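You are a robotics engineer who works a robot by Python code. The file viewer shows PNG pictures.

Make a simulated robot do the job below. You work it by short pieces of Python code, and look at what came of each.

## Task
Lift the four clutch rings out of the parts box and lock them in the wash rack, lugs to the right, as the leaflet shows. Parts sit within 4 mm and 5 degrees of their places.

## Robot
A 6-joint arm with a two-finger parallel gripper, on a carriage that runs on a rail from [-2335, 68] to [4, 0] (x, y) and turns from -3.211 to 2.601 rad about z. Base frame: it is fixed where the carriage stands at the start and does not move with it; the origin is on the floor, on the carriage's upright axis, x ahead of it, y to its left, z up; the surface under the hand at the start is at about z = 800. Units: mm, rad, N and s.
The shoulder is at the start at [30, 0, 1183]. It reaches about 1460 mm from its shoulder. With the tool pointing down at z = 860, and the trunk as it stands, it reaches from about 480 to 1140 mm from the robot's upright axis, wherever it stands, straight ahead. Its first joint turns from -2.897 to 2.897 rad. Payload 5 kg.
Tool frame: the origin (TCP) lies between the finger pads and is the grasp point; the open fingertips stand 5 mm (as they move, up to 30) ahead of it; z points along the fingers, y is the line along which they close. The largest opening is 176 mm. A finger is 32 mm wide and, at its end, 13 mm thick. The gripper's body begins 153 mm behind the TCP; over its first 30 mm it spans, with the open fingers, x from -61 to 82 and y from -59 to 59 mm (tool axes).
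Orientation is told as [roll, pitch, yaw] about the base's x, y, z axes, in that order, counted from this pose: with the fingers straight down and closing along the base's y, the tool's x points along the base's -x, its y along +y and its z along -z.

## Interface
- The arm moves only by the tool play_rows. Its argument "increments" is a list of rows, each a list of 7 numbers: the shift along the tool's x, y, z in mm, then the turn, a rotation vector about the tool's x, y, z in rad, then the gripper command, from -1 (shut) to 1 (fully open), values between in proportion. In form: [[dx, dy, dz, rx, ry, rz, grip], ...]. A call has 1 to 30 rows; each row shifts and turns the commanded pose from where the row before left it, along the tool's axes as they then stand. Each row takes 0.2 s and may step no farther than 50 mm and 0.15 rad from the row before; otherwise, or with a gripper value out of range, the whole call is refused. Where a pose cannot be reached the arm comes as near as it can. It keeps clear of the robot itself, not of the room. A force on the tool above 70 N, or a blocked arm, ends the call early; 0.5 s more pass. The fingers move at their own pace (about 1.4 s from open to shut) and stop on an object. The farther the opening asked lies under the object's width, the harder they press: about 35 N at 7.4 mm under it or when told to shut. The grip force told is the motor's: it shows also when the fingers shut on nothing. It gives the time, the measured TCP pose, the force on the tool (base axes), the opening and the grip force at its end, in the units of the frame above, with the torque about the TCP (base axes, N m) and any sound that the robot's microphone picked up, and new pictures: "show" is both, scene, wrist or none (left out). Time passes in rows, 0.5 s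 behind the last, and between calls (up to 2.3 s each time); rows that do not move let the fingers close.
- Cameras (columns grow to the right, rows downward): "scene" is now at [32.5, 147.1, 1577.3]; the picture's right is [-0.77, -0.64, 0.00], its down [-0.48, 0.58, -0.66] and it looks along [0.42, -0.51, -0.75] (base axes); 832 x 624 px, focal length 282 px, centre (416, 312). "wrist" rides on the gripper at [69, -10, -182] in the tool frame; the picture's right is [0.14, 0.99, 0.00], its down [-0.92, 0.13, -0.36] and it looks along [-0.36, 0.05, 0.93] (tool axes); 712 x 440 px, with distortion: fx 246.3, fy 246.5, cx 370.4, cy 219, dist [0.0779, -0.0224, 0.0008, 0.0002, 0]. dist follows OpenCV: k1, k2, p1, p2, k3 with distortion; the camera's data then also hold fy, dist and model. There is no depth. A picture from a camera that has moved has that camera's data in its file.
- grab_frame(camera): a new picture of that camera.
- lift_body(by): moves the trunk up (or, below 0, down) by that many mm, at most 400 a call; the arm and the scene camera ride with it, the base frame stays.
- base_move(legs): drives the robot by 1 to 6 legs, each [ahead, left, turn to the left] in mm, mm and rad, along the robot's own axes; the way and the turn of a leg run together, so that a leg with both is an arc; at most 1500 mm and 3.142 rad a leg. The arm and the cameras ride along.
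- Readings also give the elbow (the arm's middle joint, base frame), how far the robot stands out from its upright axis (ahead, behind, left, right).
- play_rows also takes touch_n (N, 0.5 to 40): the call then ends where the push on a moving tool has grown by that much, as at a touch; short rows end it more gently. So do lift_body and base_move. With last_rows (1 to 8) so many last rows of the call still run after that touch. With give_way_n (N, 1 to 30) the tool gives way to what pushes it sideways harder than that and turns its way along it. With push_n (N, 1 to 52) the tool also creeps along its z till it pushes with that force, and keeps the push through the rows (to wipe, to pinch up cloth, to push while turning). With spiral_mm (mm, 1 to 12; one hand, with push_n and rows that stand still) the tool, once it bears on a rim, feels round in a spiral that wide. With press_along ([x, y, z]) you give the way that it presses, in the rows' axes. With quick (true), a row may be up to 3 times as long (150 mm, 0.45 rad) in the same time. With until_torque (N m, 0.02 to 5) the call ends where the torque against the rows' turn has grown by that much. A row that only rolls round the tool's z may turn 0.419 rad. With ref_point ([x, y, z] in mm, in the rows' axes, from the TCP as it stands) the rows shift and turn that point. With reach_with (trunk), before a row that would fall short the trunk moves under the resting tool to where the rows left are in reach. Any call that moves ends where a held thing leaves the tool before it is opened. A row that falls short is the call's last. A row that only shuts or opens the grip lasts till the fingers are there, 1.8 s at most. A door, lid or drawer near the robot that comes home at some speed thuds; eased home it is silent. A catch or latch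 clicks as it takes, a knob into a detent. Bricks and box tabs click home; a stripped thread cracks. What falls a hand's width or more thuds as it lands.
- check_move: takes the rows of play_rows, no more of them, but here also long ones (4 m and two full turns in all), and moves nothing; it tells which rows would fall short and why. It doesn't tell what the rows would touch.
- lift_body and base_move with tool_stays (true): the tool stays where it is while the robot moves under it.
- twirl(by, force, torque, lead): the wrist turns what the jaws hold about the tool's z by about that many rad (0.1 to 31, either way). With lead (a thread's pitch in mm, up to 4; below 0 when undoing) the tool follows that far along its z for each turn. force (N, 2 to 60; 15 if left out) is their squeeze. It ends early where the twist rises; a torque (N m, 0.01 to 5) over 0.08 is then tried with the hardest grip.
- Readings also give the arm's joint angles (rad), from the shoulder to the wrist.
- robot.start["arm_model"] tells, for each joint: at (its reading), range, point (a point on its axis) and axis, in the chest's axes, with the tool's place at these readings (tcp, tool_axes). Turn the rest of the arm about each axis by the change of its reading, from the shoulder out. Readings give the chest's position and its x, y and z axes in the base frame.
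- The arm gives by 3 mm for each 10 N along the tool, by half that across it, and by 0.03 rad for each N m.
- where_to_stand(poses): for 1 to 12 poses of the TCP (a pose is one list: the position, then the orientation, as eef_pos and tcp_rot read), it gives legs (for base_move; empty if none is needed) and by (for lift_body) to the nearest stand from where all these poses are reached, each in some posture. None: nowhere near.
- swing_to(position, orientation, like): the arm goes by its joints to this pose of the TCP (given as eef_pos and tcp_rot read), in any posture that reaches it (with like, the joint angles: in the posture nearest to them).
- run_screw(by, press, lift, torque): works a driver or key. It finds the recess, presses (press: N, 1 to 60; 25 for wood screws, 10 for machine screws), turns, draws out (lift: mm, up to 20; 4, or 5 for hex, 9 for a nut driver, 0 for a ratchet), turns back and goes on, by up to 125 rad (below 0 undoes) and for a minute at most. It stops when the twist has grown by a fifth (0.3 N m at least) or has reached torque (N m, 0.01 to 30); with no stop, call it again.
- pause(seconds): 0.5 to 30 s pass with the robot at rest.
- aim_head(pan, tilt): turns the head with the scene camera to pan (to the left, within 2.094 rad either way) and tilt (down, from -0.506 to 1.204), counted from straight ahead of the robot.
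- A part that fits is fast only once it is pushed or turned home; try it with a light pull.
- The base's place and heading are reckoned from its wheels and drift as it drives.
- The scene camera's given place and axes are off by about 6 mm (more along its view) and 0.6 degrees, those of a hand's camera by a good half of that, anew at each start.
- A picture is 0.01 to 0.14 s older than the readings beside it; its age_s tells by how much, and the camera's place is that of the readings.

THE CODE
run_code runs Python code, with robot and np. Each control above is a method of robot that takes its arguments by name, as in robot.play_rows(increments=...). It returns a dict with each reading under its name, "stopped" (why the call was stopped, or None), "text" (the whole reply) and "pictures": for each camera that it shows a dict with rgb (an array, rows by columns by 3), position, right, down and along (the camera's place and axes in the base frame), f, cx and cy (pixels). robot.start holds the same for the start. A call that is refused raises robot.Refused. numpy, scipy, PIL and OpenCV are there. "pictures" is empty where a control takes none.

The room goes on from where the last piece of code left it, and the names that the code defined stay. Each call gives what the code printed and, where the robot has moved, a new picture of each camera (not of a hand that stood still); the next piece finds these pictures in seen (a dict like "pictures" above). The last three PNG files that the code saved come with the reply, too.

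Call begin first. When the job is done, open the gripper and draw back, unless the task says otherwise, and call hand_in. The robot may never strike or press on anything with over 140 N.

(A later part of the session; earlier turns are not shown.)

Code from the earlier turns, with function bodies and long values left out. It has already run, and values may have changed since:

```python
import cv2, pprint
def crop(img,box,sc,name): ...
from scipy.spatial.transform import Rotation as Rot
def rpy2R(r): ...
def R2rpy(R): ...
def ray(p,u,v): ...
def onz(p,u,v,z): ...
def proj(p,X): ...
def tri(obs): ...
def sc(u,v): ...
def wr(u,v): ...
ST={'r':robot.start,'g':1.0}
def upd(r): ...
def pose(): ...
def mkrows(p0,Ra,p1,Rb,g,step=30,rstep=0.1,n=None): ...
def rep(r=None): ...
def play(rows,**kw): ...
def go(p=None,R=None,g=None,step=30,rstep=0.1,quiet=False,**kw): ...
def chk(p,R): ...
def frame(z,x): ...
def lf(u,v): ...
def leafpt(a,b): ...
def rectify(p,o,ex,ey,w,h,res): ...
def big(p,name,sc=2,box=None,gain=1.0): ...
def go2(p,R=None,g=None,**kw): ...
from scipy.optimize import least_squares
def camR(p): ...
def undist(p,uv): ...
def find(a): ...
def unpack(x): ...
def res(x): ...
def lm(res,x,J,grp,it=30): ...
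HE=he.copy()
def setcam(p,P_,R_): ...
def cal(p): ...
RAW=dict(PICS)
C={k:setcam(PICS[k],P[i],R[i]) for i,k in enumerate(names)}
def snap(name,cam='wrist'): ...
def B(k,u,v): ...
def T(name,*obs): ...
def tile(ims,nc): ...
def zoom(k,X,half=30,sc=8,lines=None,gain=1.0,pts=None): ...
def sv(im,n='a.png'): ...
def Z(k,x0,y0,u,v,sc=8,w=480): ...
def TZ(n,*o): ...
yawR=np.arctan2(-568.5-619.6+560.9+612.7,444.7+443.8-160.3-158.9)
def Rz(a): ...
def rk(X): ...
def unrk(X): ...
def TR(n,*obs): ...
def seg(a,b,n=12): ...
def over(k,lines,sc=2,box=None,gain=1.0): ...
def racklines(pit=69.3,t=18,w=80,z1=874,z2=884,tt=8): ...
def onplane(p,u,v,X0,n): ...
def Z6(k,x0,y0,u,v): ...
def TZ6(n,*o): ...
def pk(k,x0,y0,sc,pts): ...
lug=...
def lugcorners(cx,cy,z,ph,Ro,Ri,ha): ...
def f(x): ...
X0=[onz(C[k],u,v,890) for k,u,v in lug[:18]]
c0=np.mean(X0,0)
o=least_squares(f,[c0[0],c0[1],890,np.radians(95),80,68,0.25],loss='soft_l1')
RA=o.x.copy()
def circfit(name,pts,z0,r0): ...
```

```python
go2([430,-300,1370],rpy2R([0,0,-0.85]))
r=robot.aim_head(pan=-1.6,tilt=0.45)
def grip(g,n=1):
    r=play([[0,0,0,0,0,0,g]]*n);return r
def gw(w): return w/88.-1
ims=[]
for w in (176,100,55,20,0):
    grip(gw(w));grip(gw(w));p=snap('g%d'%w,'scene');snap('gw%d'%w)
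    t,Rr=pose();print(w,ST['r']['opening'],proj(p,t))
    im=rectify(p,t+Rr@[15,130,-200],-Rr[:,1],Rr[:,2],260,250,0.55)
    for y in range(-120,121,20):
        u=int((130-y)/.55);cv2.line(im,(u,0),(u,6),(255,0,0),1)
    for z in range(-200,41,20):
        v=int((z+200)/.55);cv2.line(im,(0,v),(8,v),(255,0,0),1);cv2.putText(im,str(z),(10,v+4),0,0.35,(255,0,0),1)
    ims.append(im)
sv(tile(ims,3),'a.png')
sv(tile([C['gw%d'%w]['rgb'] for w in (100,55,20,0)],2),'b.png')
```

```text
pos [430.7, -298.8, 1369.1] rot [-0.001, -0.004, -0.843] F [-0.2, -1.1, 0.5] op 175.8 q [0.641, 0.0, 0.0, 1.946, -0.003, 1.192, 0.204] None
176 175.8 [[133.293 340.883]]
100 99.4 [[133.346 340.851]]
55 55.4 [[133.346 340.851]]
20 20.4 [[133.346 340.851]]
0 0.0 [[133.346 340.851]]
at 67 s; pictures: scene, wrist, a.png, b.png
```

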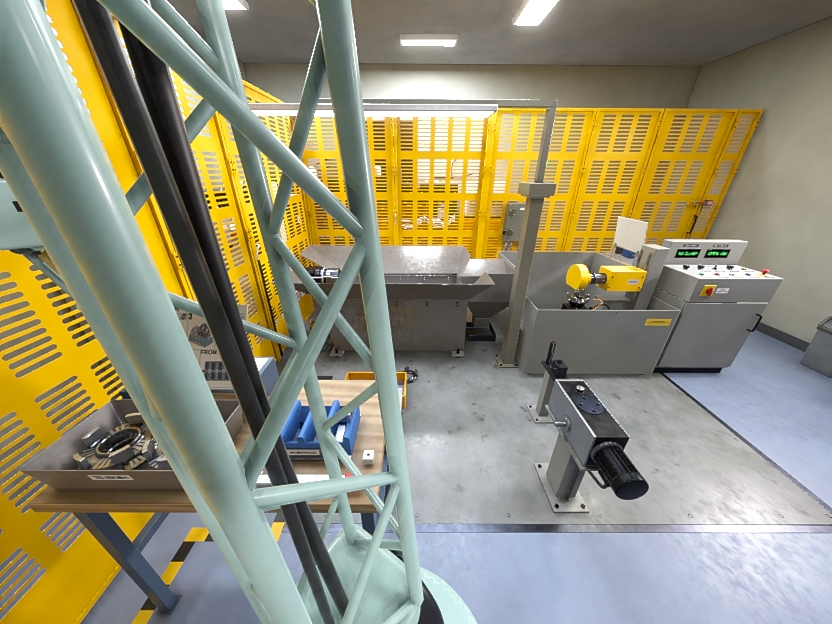

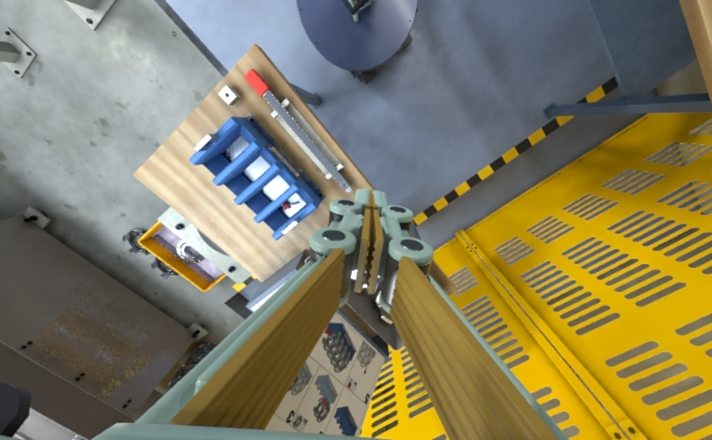

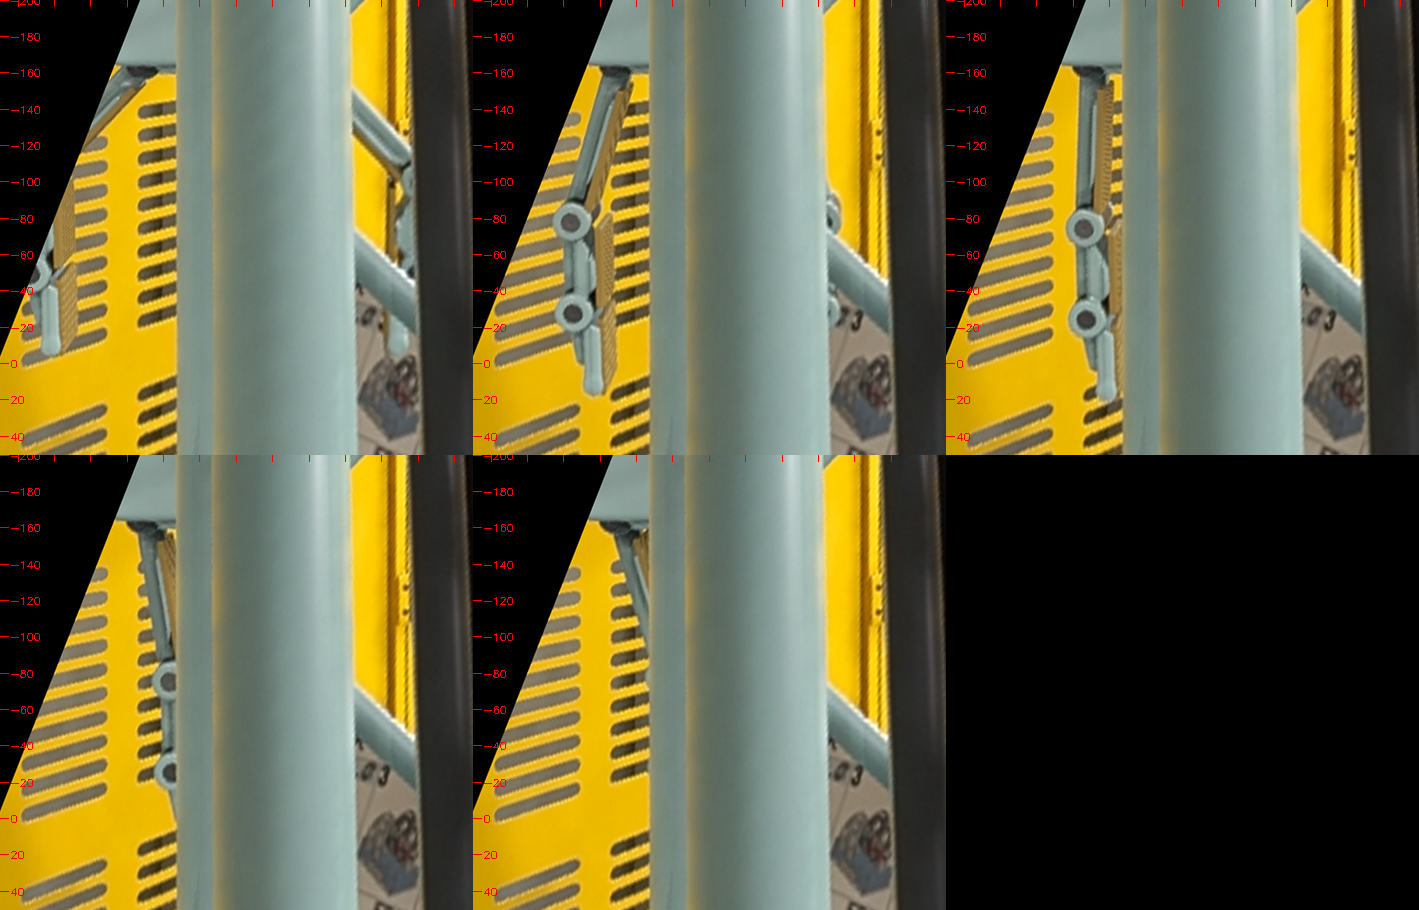

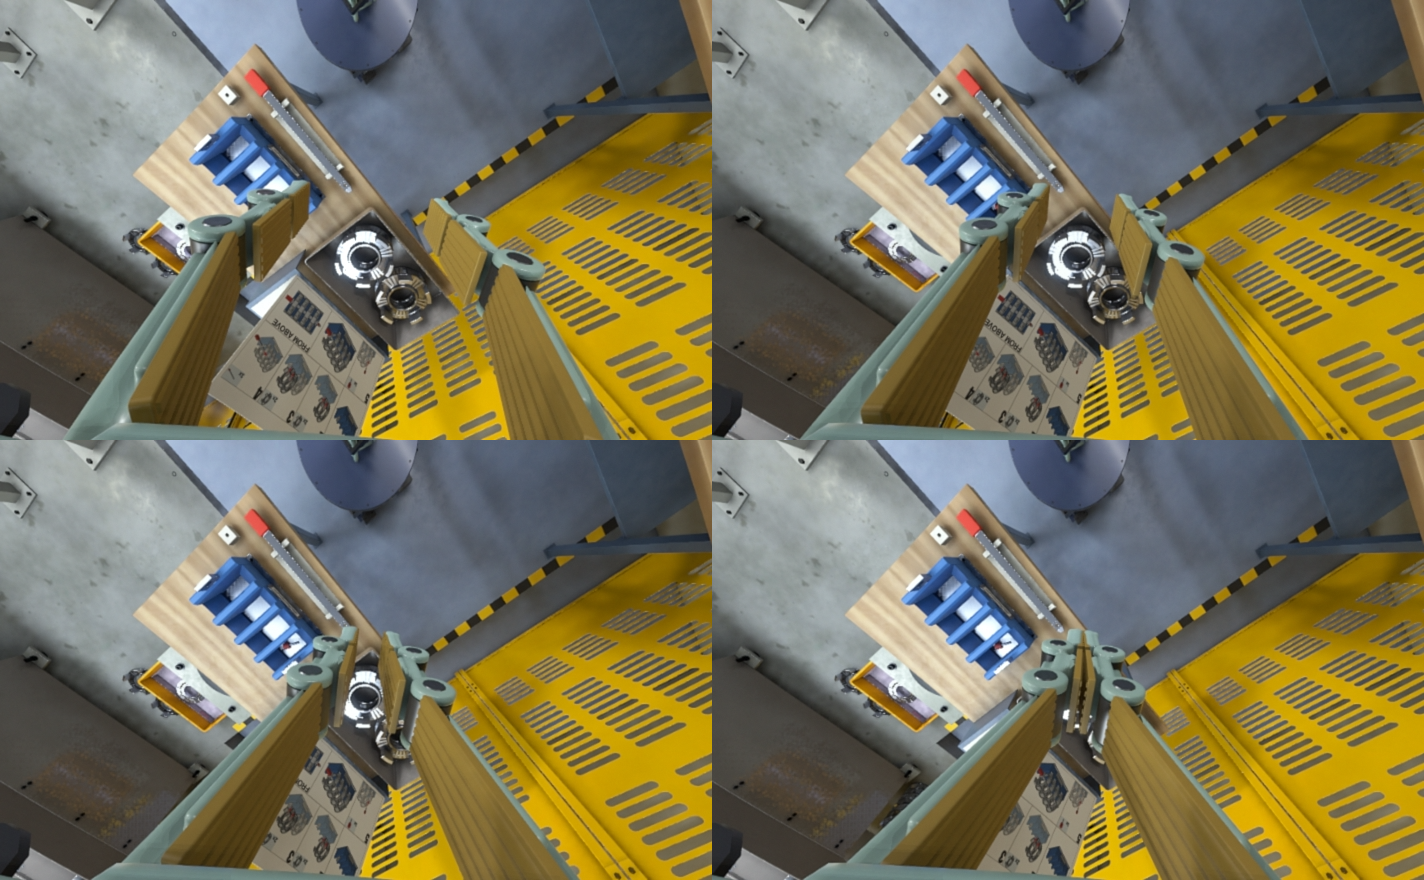

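```python
go([520,-300,1340],rpy2R([0,0,-0.7]),quiet=True)
go2([540,-80,1340],rpy2R([0,0,-0.42]))
r=robot.aim_head(pan=-1.2,tilt=0.6)
ims=[]
def gview(p,side=False,res=0.55):
    t,Rr=p['tcp']
    if side: im=rectify(p,t+Rr@[-130,0,-200],Rr[:,0],Rr[:,2],260,250,res)
    else: im=rectify(p,t+Rr@[16,130,-200],-Rr[:,1],Rr[:,2],260,250,res)
    for y in range(-120,121,20):
        u=int((130-y)/res);cv2.line(im,(u,0),(u,6),(255,0,0),1);cv2.line(im,(u,im.shape[0]-6),(u,im.shape[0]),(255,0,0),1)
    for z in range(-200,41,20):
        v=int((z+200)/res);cv2.line(im,(0,v),(8,v),(255,0,0),1);cv2.putText(im,str(z),(10,v+4),0,0.35,(255,0,0),1)
    return im
for w in (0,20,55,100):
    grip(gw(w));grip(gw(w));p=snap('g%d'%w,'scene')
    ims.append(gview(p))
grip(gw(55));grip(gw(55))
go2([540,-80,1340],rpy2R([0,0,-0.42-np.pi/2]))
ims.append(gview(snap('gs55','scene'),True))
sv(tile(ims,3),'a.png')
```

```text
pos [540.0, -80.2, 1340.9] rot [0.013, -0.002, -0.421] F [-0.3, 0.3, -0.1] op 0.0 q [0.164, 0.037, 0.0, 1.967, 0.014, 1.133, 0.25] None
pos [538.6, -80.6, 1339.8] rot [-0.001, 0.0, -1.989] F [0.5, 0.6, 0.2] op 54.5 q [0.155, 0.038, 0.0, 1.965, 0.0, 1.138, 1.834] None
at 82 s; pictures: scene, wrist, a.png
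```

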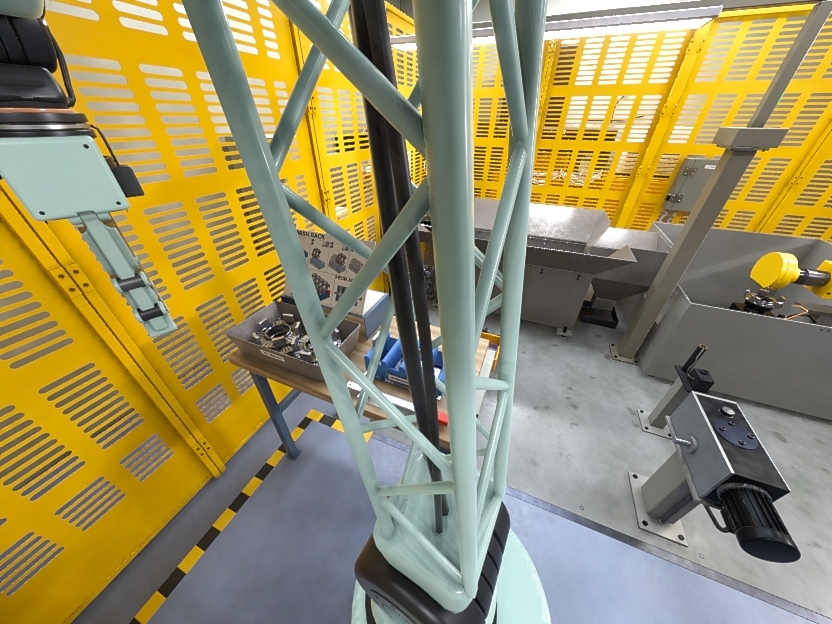

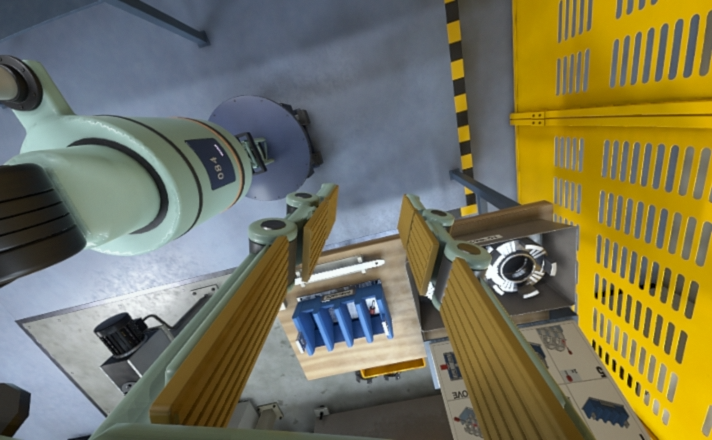

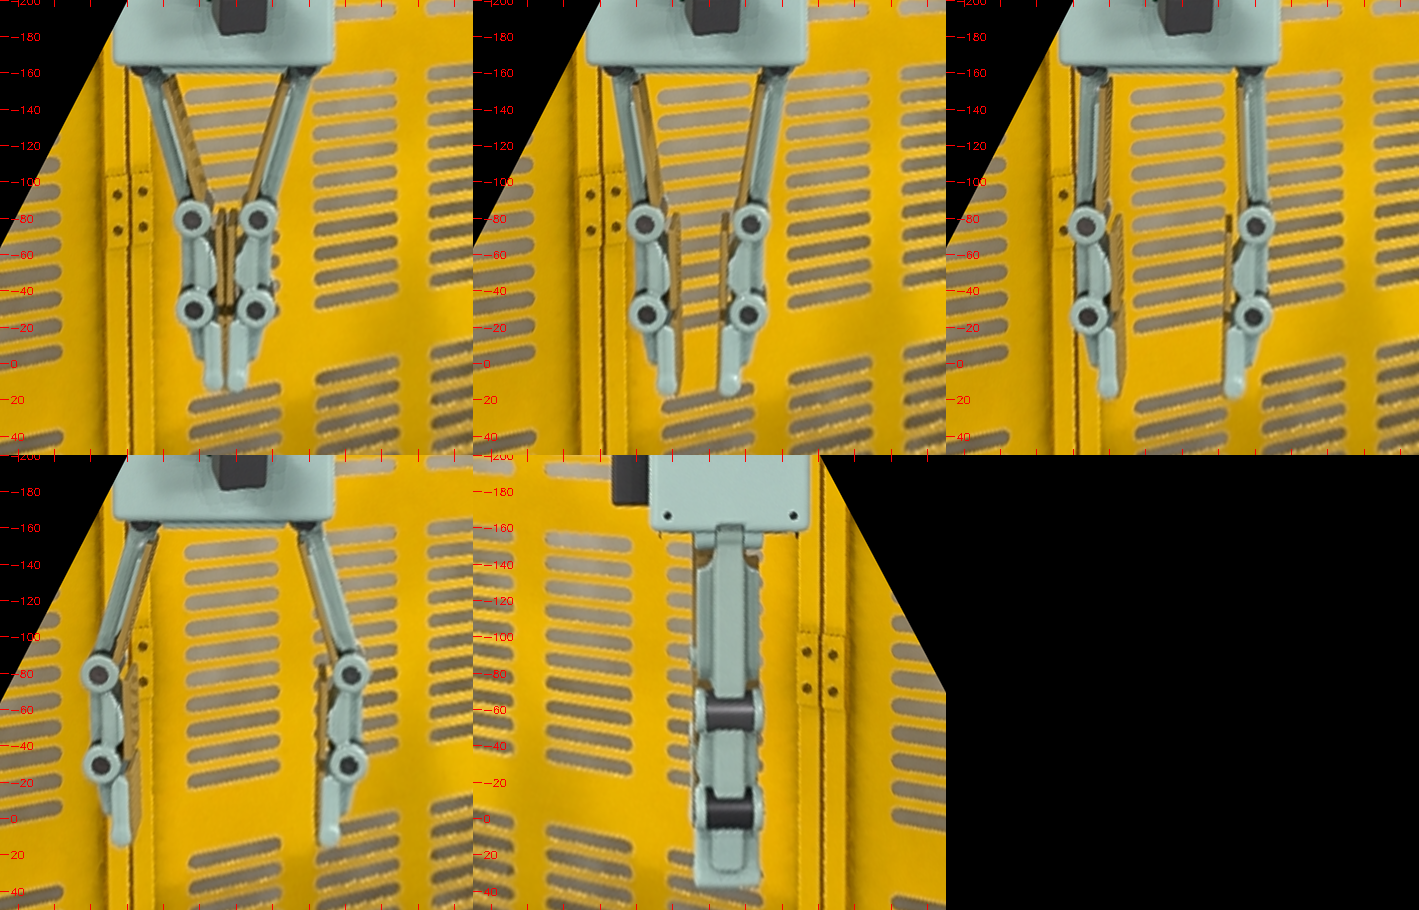

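```python
# mean reported camera pose in the tool frame
pp=[];rr=[]
for k,p in RAW.items():
    if 'dist' in p:
        t,Rr=p['tcp'];pp.append(Rr.T@(p['position']-t));rr.append(Rr.T@camR(p))
cp0=np.mean(pp,0);cR0=Rot.from_matrix(rr).mean().as_matrix();print(cp0)
cpT=cp0+cR0@HE[:3];cRT=cR0@Rot.from_rotvec(HE[3:]/1000).as_matrix();print(cpT)
def toolcam(k): return setcam(RAW[k],cpT,cRT)
def tipz(w): return 30-(90-np.sqrt(90**2-(w/2-25.5)**2))
def pads(w):
    z=tipz(w);return [np.array([[16,s_*w/2,z-36],[16,s_*w/2,z],[-16,s_*w/2,z],[-16,s_*w/2,z-36]]) for s_ in(-1,1)]
ims=[]
for k,w in (('gw176',175.8),('gw55',55.2)):
    C['t_'+k]=toolcam(k)
    for s_ in(-1,1): ims.append(zoom('t_'+k,[0,s_*w/2,tipz(w)-10],45,6,lines=pads(w)))
sv(tile(ims,2))
```

```text
[  67.782   -9.434 -182.979]
[  65.568   -8.313 -173.851]
at 82 s; pictures: a.png
```

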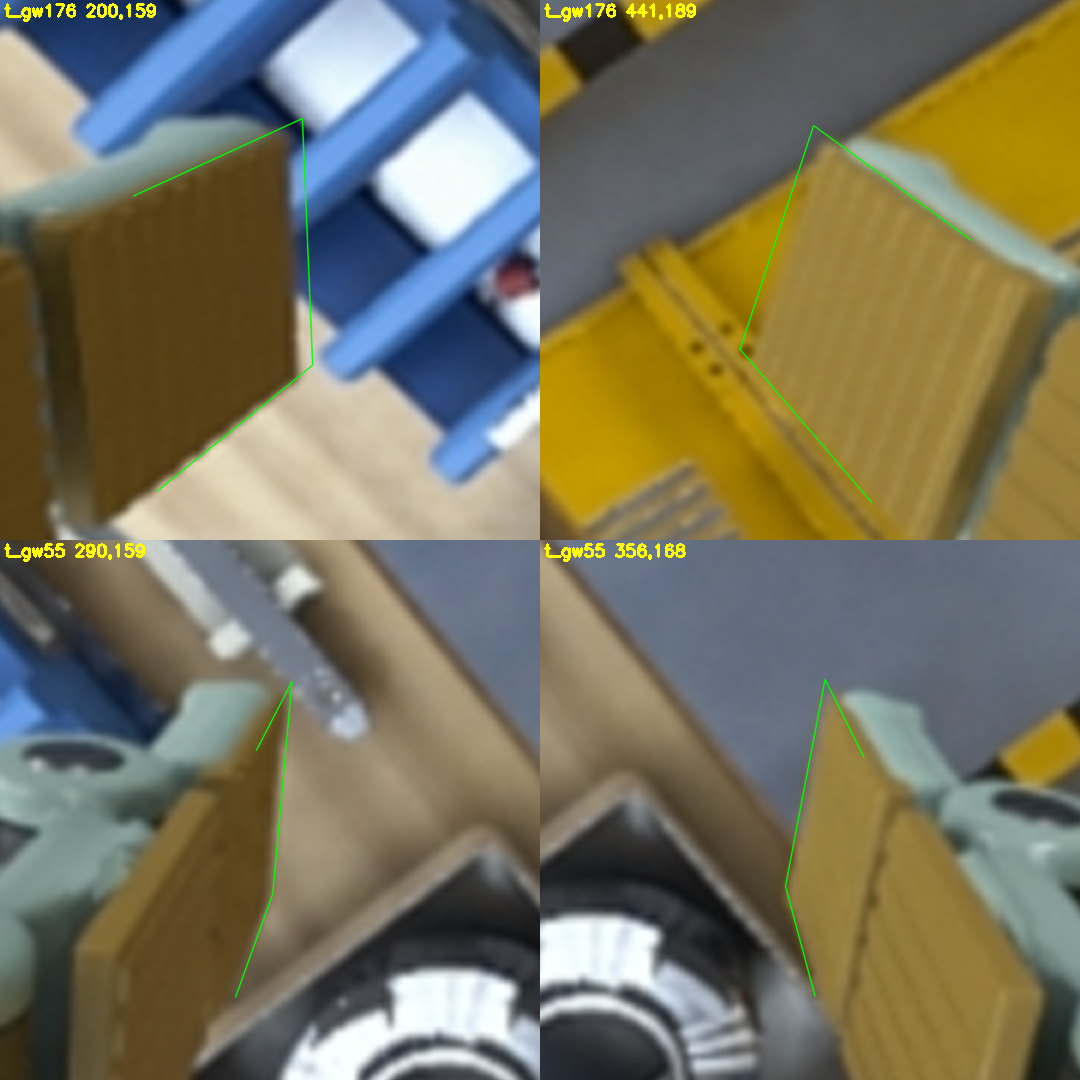

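```python
robot.aim_head(pan=-0.95,tilt=0.75)
go([520,-350,1250],rpy2R([0,0,-np.pi/2]),quiet=True)
go([320,-700,1050],rpy2R([0,0,-np.pi/2]),quiet=True)
go([300,-790,980],rpy2R([0,0,-np.pi/2]),quiet=True)
go2([300,-790,850],rpy2R([0,0,-np.pi/2]))
r=play([[0,0,1.5,0,0,0,ST['g']]]*20,touch_n=3);rep()
r=upd(robot.pause(seconds=1));rep()
```

```text
pos [299.3, -790.0, 850.3] rot [-0.003, 0.0, -1.565] F [0.4, 0.4, 0.0] op 54.5 q [1.241, 0.902, 0.0, 1.656, -0.002, 0.585, 0.325] None
t 96.1 pos [300.5, -788.8, 829.1] rot [-0.001, 0.0, -1.565] F [0.3, 1.1, 0.2] T [0.0, 0.02, 0.01] op 54.5 gf 0.1 q [1.241, 0.927, 0.0, 1.655, 0.0, 0.56, 0.326] stop stopped in row 15: the force on the tool changed by as much as was asked; the commanded pose now lies on the row's line, as far along as the tool got
   > joints allow a turn about the tool's z of: [2.618, -3.316]
   > stopped in row 15: the force on the tool changed by as much as was asked; the commanded pose now lies on the row's line, as far along as the tool got
t 97.1 pos [300.5, -788.9, 829.1] rot [-0.001, 0.0, -1.565] F [-0.5, 0.4, 0.0] T [-0.02, 0.0, 0.0] op 54.5 gf 0.1 q [1.241, 0.927, 0.0, 1.655, 0.0, 0.56, 0.326] stop None
   > mean force: [-0.13, 0.0, -0.04]
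at 97 s; pictures: scene, wrist
```

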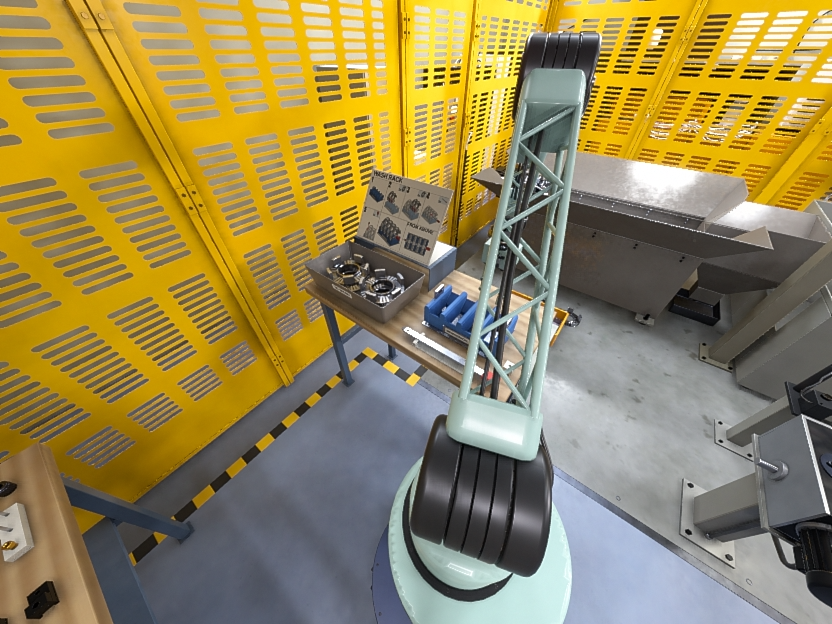

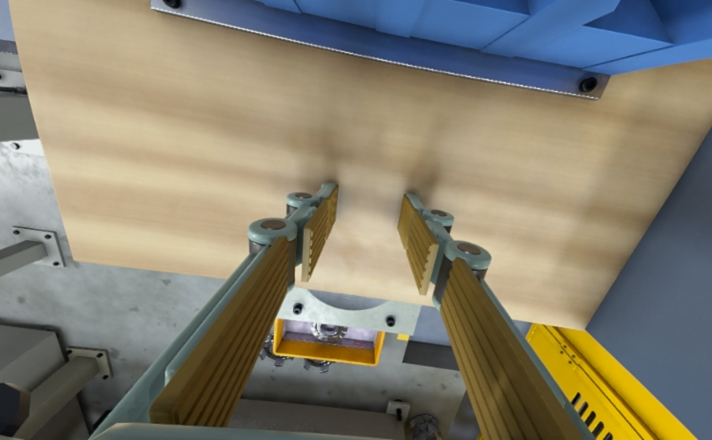

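```python
go([300,-790,1000],quiet=True)
Rk=rpy2R([0,0,yawR])
go([470,-610,1000],Rk,g=1,quiet=True)
go2([482,-625,880],Rk);snap('pin1')
go2([482,-565,880],Rk);snap('pin2')
go2([482,-595,850],Rk);snap('pin3')
sv(tile([zoom(k,[402,-590,818],60,6,gain=1.3) for k in ['pin1','pin2','pin3']],2),'a.png')
```

```text
pos [483.8, -625.0, 878.6] rot [-0.007, -0.001, -0.02] F [0.1, -0.6, -0.4] op 175.8 q [0.942, 0.806, 0.0, 1.824, -0.005, 0.506, -0.918] None
pos [482.7, -565.2, 880.2] rot [0.009, 0.002, -0.028] F [0.2, -0.6, 0.9] op 175.8 q [0.899, 0.768, 0.0, 1.93, 0.01, 0.449, -0.878] None
pos [483.0, -596.0, 848.6] rot [0.0, -0.004, -0.021] F [-0.6, -0.3, -1.2] op 175.8 q [0.923, 0.827, 0.0, 1.88, 0.009, 0.431, -0.909] None
at 108 s; pictures: scene, wrist, a.png
```

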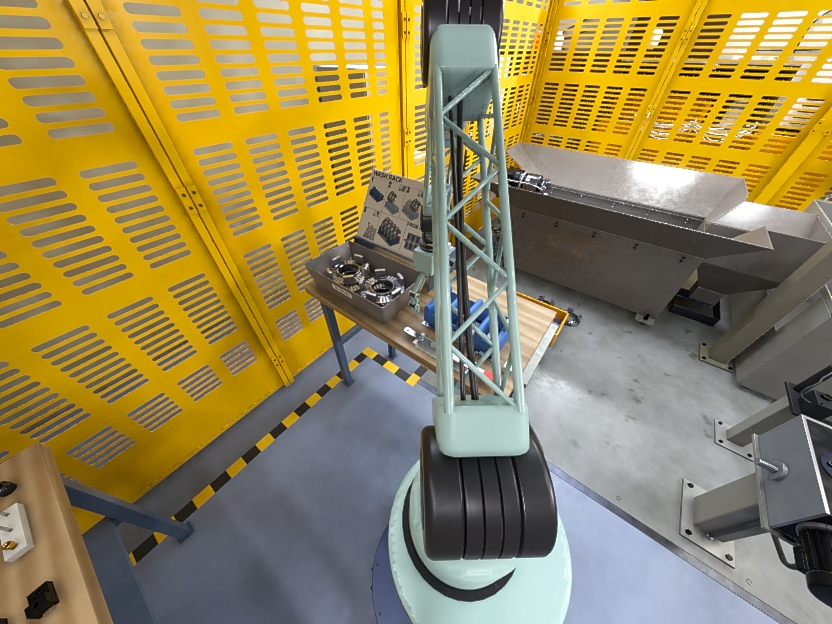

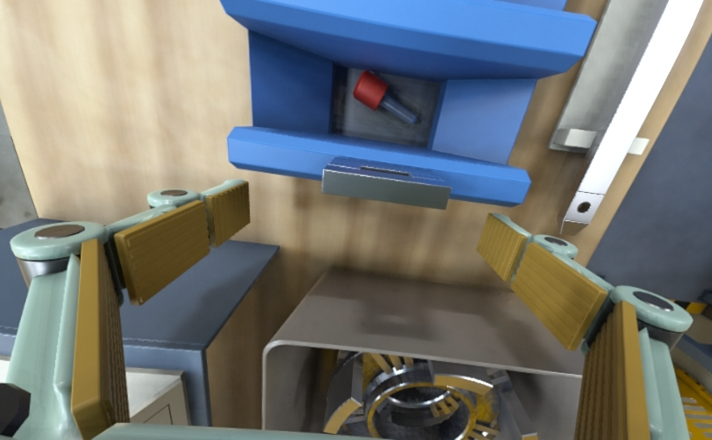

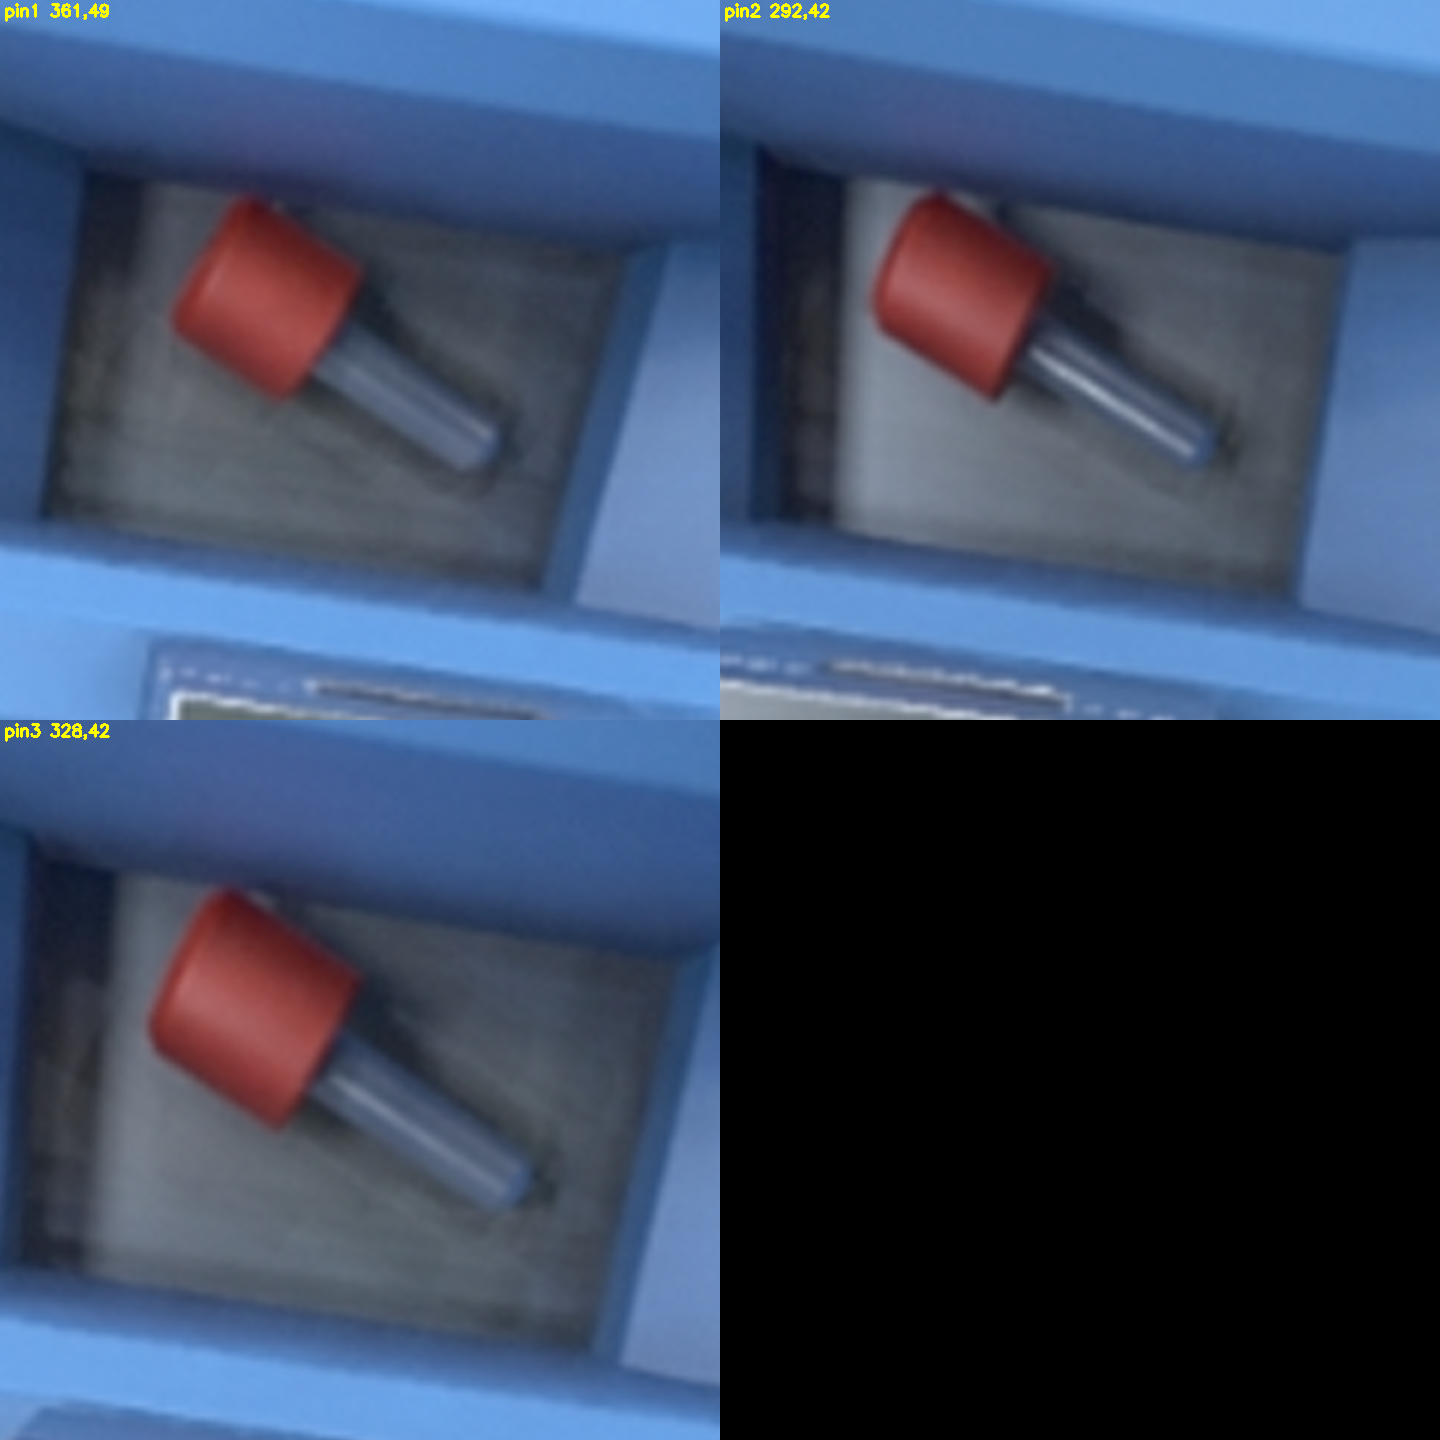

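```python
def Z7(k,x0,y0,u,v): return Z(k,x0,y0,u,v,6,720)
def TZ7(n,*o):
    X,e=tri([Z7(*q) for q in o]);print(n,unrk(X).round(1),np.abs(e).max());return X
a1=('pin1',361,49);a2=('pin2',292,42);a3=('pin3',328,42)
TZ7('head c1',(*a1,170,322),(*a2,876,318),(*a3,150,1038))
TZ7('head c2',(*a1,245,192),(*a2,938,188),(*a3,228,885))
TZ7('head c3',(*a1,364,270),(*a2,1057,270),(*a3,362,980))
TZ7('head c4',(*a1,284,403),(*a2,994,404),(*a3,278,1132))
TZ7('tip',(*a1,492,452),(*a2,1212,456),(*a3,523,1195))
TZ7('V+ top, inner',(*a1,672,244),(*a2,1352,240),(*a3,718,940))
TZ7('V+ top, outer',(*a1,576,602),(*a2,1303,603),(*a3,619,1364))
TZ7('V+ bot, inner',(*a1,628,253),(*a2,1345,254),(*a3,678,960))
TZ7('V+ bot, outer',(*a1,540,590),(*a2,1293,592),(*a3,592,1350))
TZ7('V- top, inner',(*a1,85,152),(*a2,757,143),(*a3,27,833))
TZ7('V- top, outer',(*a1,42,518),(*a2,750,521),(*a3,2,1270))
for z in (808,812,816):
    print(z,[unrk(onz(*Z7(*a3,u,v),z)).round(1) for u,v in [(150,1038),(228,885),(362,980),(278,1132),(523,1195),(535,1165)]])
```

```text
head c1 [ 99.4 -24.2 822.1] 1.2
head c2 [ 82.8 -16.9 821.7] 1.1
head c3 [ 90.5   0.1 827.4] 0.8
head c4 [107.5  -7.1 826.4] 0.7
tip [110.   23.8 824.6] 0.8
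V+ top, inner [ 82.8  38.  833.1] 1.2
V+ top, outer [127.7  39.2 829.9] 0.7
V+ bot, inner [ 81.7  39.1 812.5] 0.8
V+ bot, outer [127.5  39.  813.8] 0.9
V- top, inner [ 82.1 -39.2 828. ] 0.9
V- top, outer [127.1 -38.5 831.9] 1.1
808 [array([ 98.7, -24.3, 808. ]), array([ 80.9, -16.5, 808. ]), array([ 88.5,   1.7, 808. ]), array([107.1,  -6.3, 808. ]), array([110.2,  27.3, 808. ]), array([106.4,  28.1, 808. ])]
812 [array([ 99., -24., 812.]), array([ 81.5, -16.4, 812. ]), array([ 89. ,   1.5, 812. ]), array([107.2,  -6.4, 812. ]), array([110.2,  26.7, 812. ]), array([106.5,  27.4, 812. ])]
816 [array([ 99.3, -23.7, 816. ]), array([ 82.1, -16.2, 816. ]), array([ 89.5,   1.3, 816. ]), array([107.4,  -6.4, 816. ]), array([110.3,  26. , 816. ]), array([106.7,  26.7, 816. ])]
at 108 s; pictures: none, as the robot has not moved
```

```python
go([482,-595,990],Rk,quiet=True)
go(rk([103,0.3,985]),Rk,g=gw(51.5),quiet=True);grip(gw(51.5));
go2(rk([103,0.3,930]),Rk)
go(rk([103,0.3,866]),Rk,step=8,touch_n=5)
print(unrk(pose()[0]))
go(rk([103,0.3,864]),Rk,touch_n=5)
print(unrk(pose()[0]))
```

```text
pos [405.1, -592.4, 929.3] rot [-0.004, 0.004, -0.031] F [-0.3, -0.4, 0.8] op 51.6 q [1.004, 0.681, 0.0, 1.983, -0.012, 0.475, -0.963] None
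t 115.4 pos [404.8, -592.3, 866.2] rot [0.003, -0.003, -0.02] F [-0.6, -1.0, -0.7] T [0.05, 0.03, -0.01] op 51.6 gf 0.1 q [1.007, 0.77, 0.0, 1.991, 0.009, 0.38, -0.995] stop None
   > joints allow a turn about the tool's z of: [4.014, -1.92]
[102.889   0.745 866.2  ]
t 116.1 pos [404.5, -592.7, 863.6] rot [-0.006, 0.002, -0.02] F [0.4, 0.3, -0.3] T [-0.02, 0.02, 0.01] op 51.6 gf 0.0 q [1.005, 0.771, 0.0, 1.991, -0.014, 0.375, -0.97] stop None
   > joints allow a turn about the tool's z of: [4.014, -1.92]
[102.6     0.337 863.6  ]
at 116 s; pictures: scene, wrist
```

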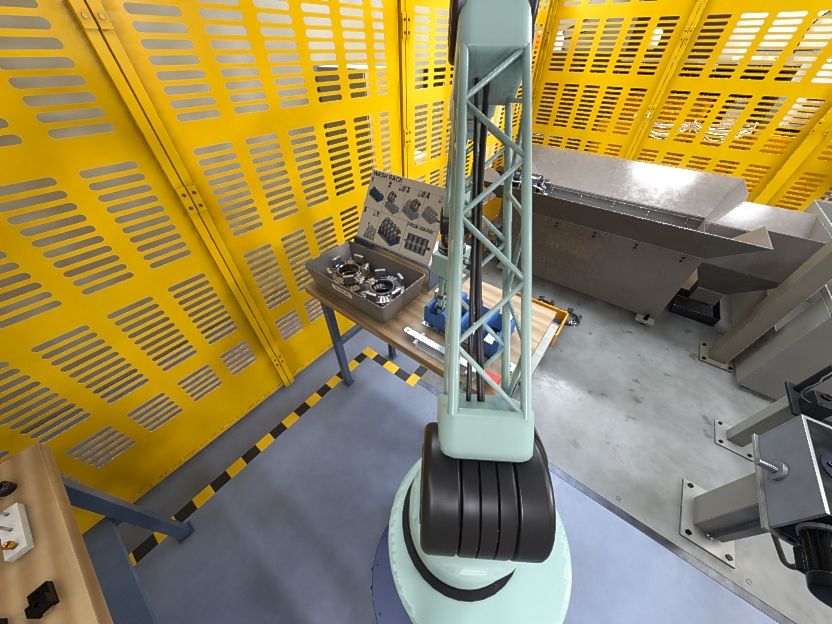

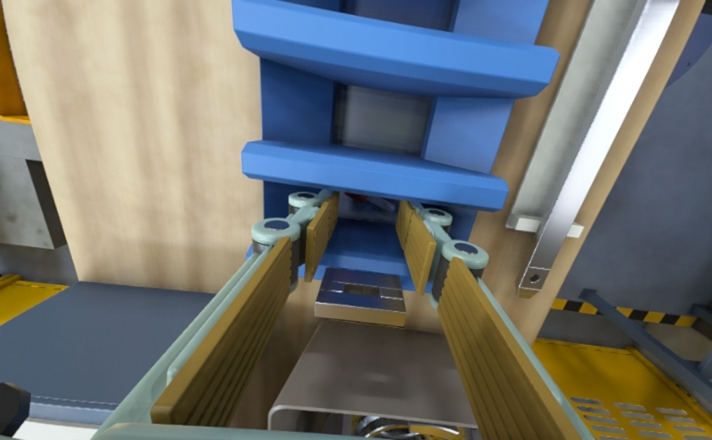

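```python
def down(d,step=1.0,tn=3,ax=(0,0,-1),**kw):
    p0,Ra=pose();n=int(np.ceil(d/step));v=Ra.T@np.array(ax,float)*d/n
    r=play([[*map(float,v),0,0,0,ST['g']]]*n,touch_n=tn,**kw)
    print('rack',unrk(r['eef_pos']).round(1),'rot',r['tcp_rot'],'F',r['wrist_force'],'T',r['ft_torque'],'op',r['opening'],'gf',r['gripper_force'],(r['stopped'] or '')[:60])
    return r
def mf(t=0.6):
    r=upd(robot.pause(seconds=t));print('mean F',r.get('mean force'),'T',r['ft_torque'],'rack',unrk(r['eef_pos']).round(1),'op',r['opening'],'gf',r['gripper_force']);return np.array(r.get('mean force'))
down(25,1,4);mf()
snap('x');sv(over('x',[],8,(290,150,450,260),gain=1.8))
```

```text
rack [102.6   0.5 842.8] rot [-0.006, 0.002, -0.02] F [-1.5, -0.3, 0.5] T [-0.01, 0.01, -0.01] op 51.6 gf 0.1 stopped in row 24: the force on the tool changed by as much 
mean F [0.14, 0.35, 0.69] T [0.0, 0.04, -0.01] rack [102.6   0.4 842.8] op 51.6 gf 0.2
at 122 s; pictures: scene, wrist, a.png
```

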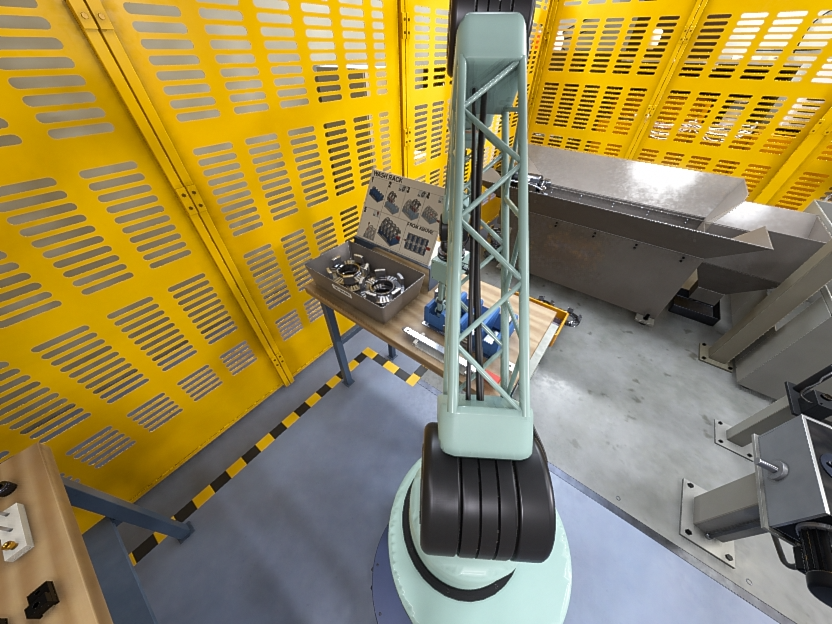

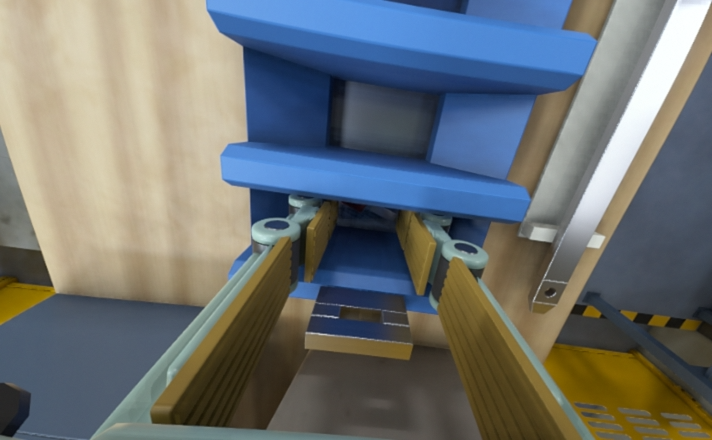

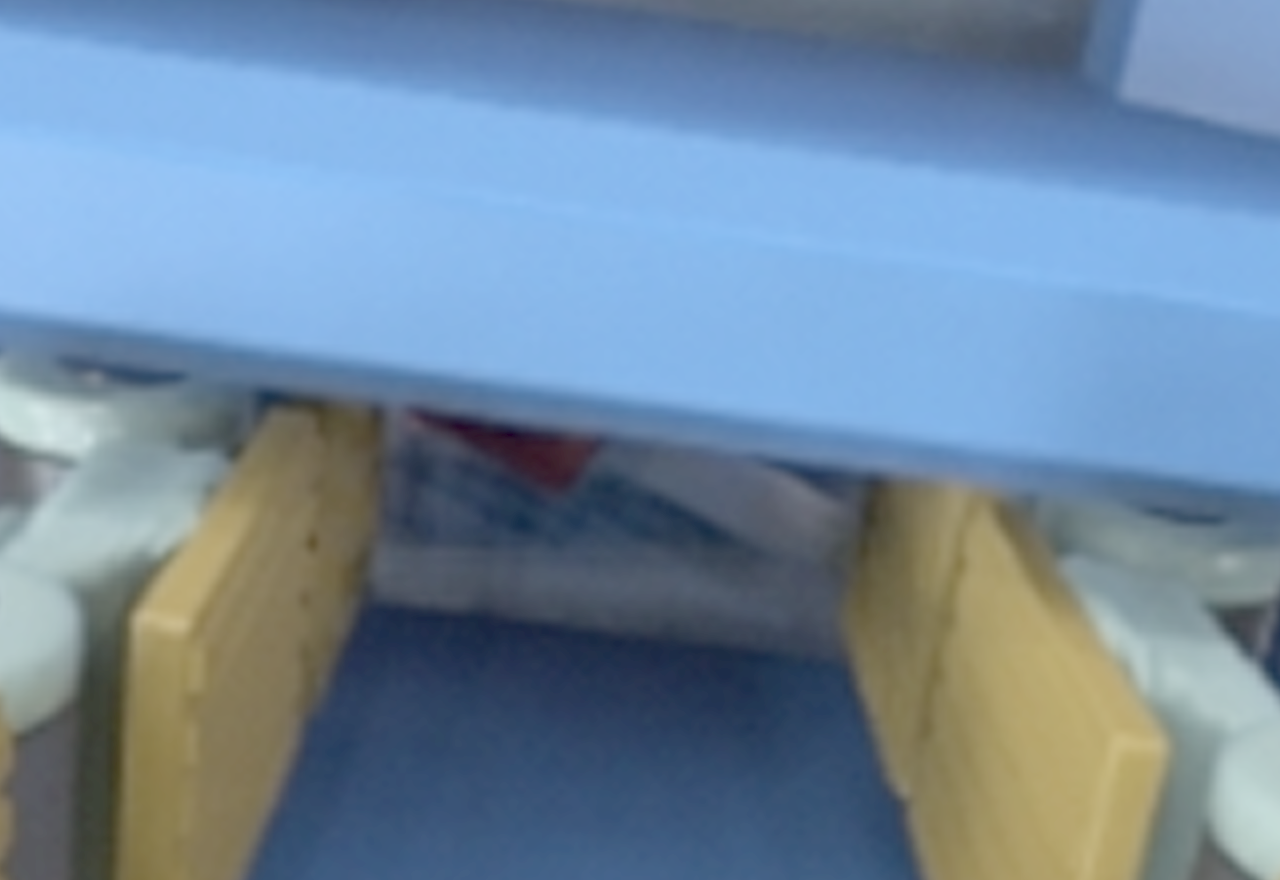

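```python
grip(gw(47),2);mf()
grip(gw(43.5),2);mf()
down(20,2,6,ax=(0,0,1))
snap('x');sv(over('x',[],8,(290,150,450,260),gain=1.8))
```

```text
mean F [-0.14, 0.24, -0.07] T [0.05, -0.02, 0.01] rack [102.6   0.4 842.8] op 49.7 gf 8.9
mean F [0.28, 0.06, 0.27] T [-0.01, 0.04, -0.03] rack [102.6   0.4 842.8] op 49.7 gf 22.8
rack [104.4  -1.  862.3] rot [-0.006, 0.002, -0.02] F [0.3, -0.2, -0.4] T [0.02, 0.01, -0.01] op 49.7 gf 22.7
at 127 s; pictures: scene, wrist, a.png
```

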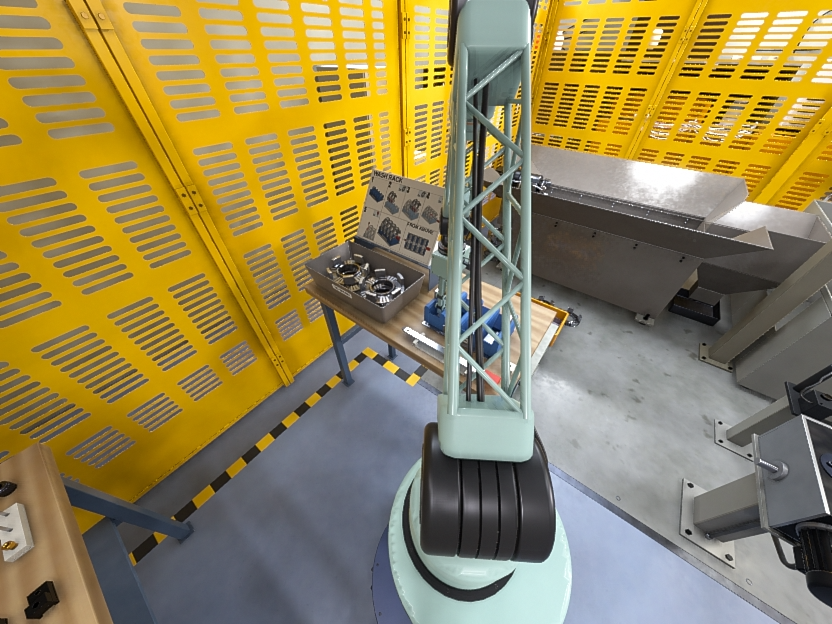

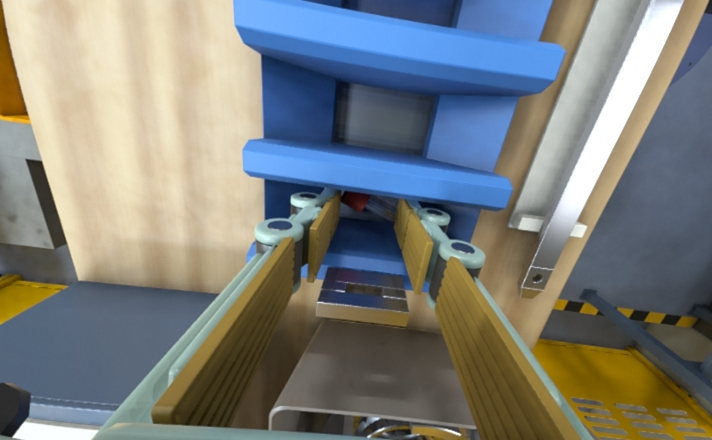

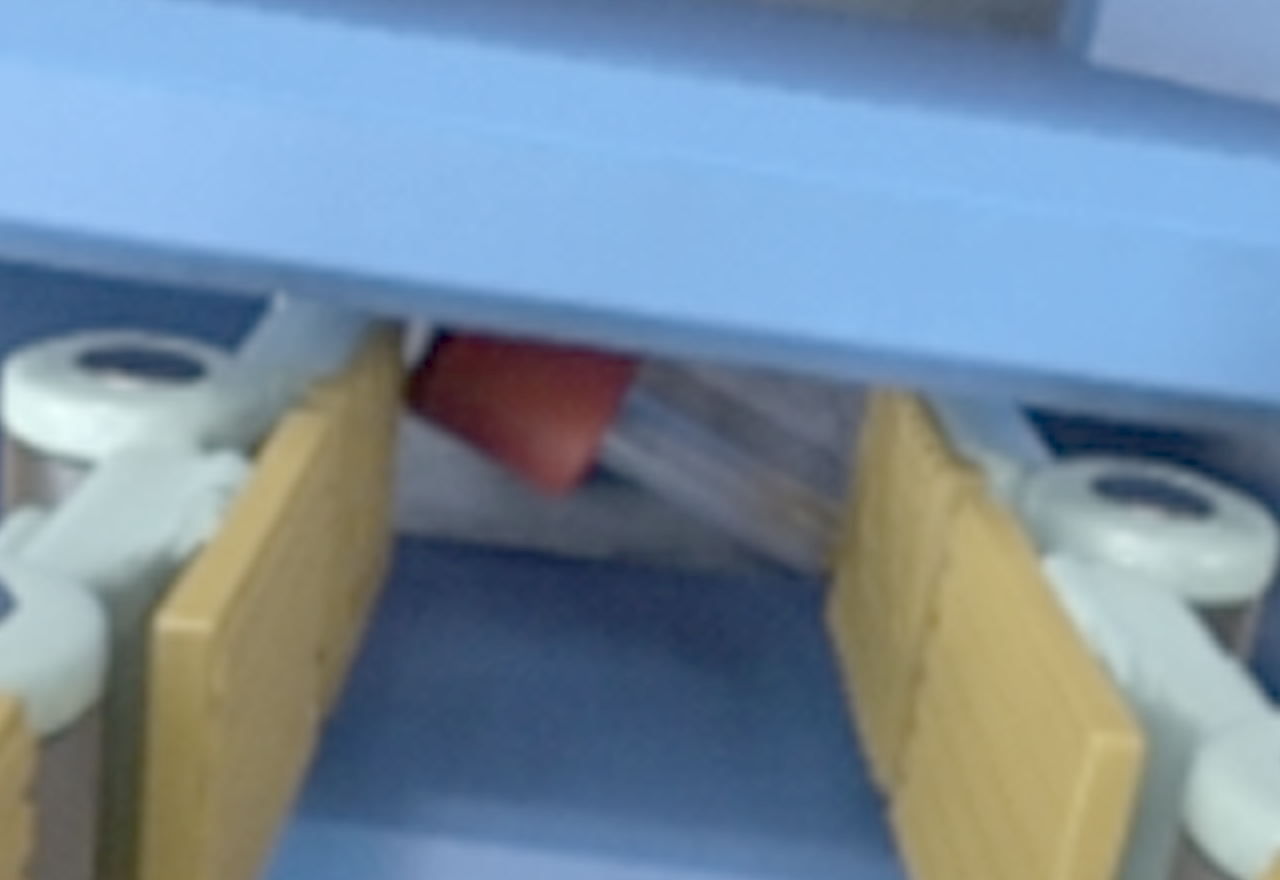

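```python
go(rk([104,0,985]),Rk,step=12,quiet=True)
snap('pinheld');sv(over('pinheld',[],8,(290,150,450,260),gain=1.3))
Rp=rpy2R([0,0,-1.18])
go([330,-780,985],Rp,step=20,rstep=0.08,quiet=True)
go2([330,-780,845],Rp,step=20)
down(20,1,3);mf()
```

```text
pos [332.8, -780.2, 845.8] rot [0.005, 0.002, -1.179] F [1.3, -0.3, 0.6] op 49.7 q [1.204, 0.909, 0.0, 1.649, 0.01, 0.586, -0.031] None
rack [  32.1 -187.8  836.6] rot [0.005, 0.002, -1.179] F [-0.5, 0.5, 0.0] T [-0.01, 0.03, -0.01] op 49.6 gf 22.1 stopped in row 12: the force on the tool changed by as much 
mean F [-0.47, -0.07, 0.11] T [0.02, -0.01, 0.03] rack [  32.1 -187.9  836.6] op 49.6 gf 22.6
at 139 s; pictures: scene, wrist, a.png
```

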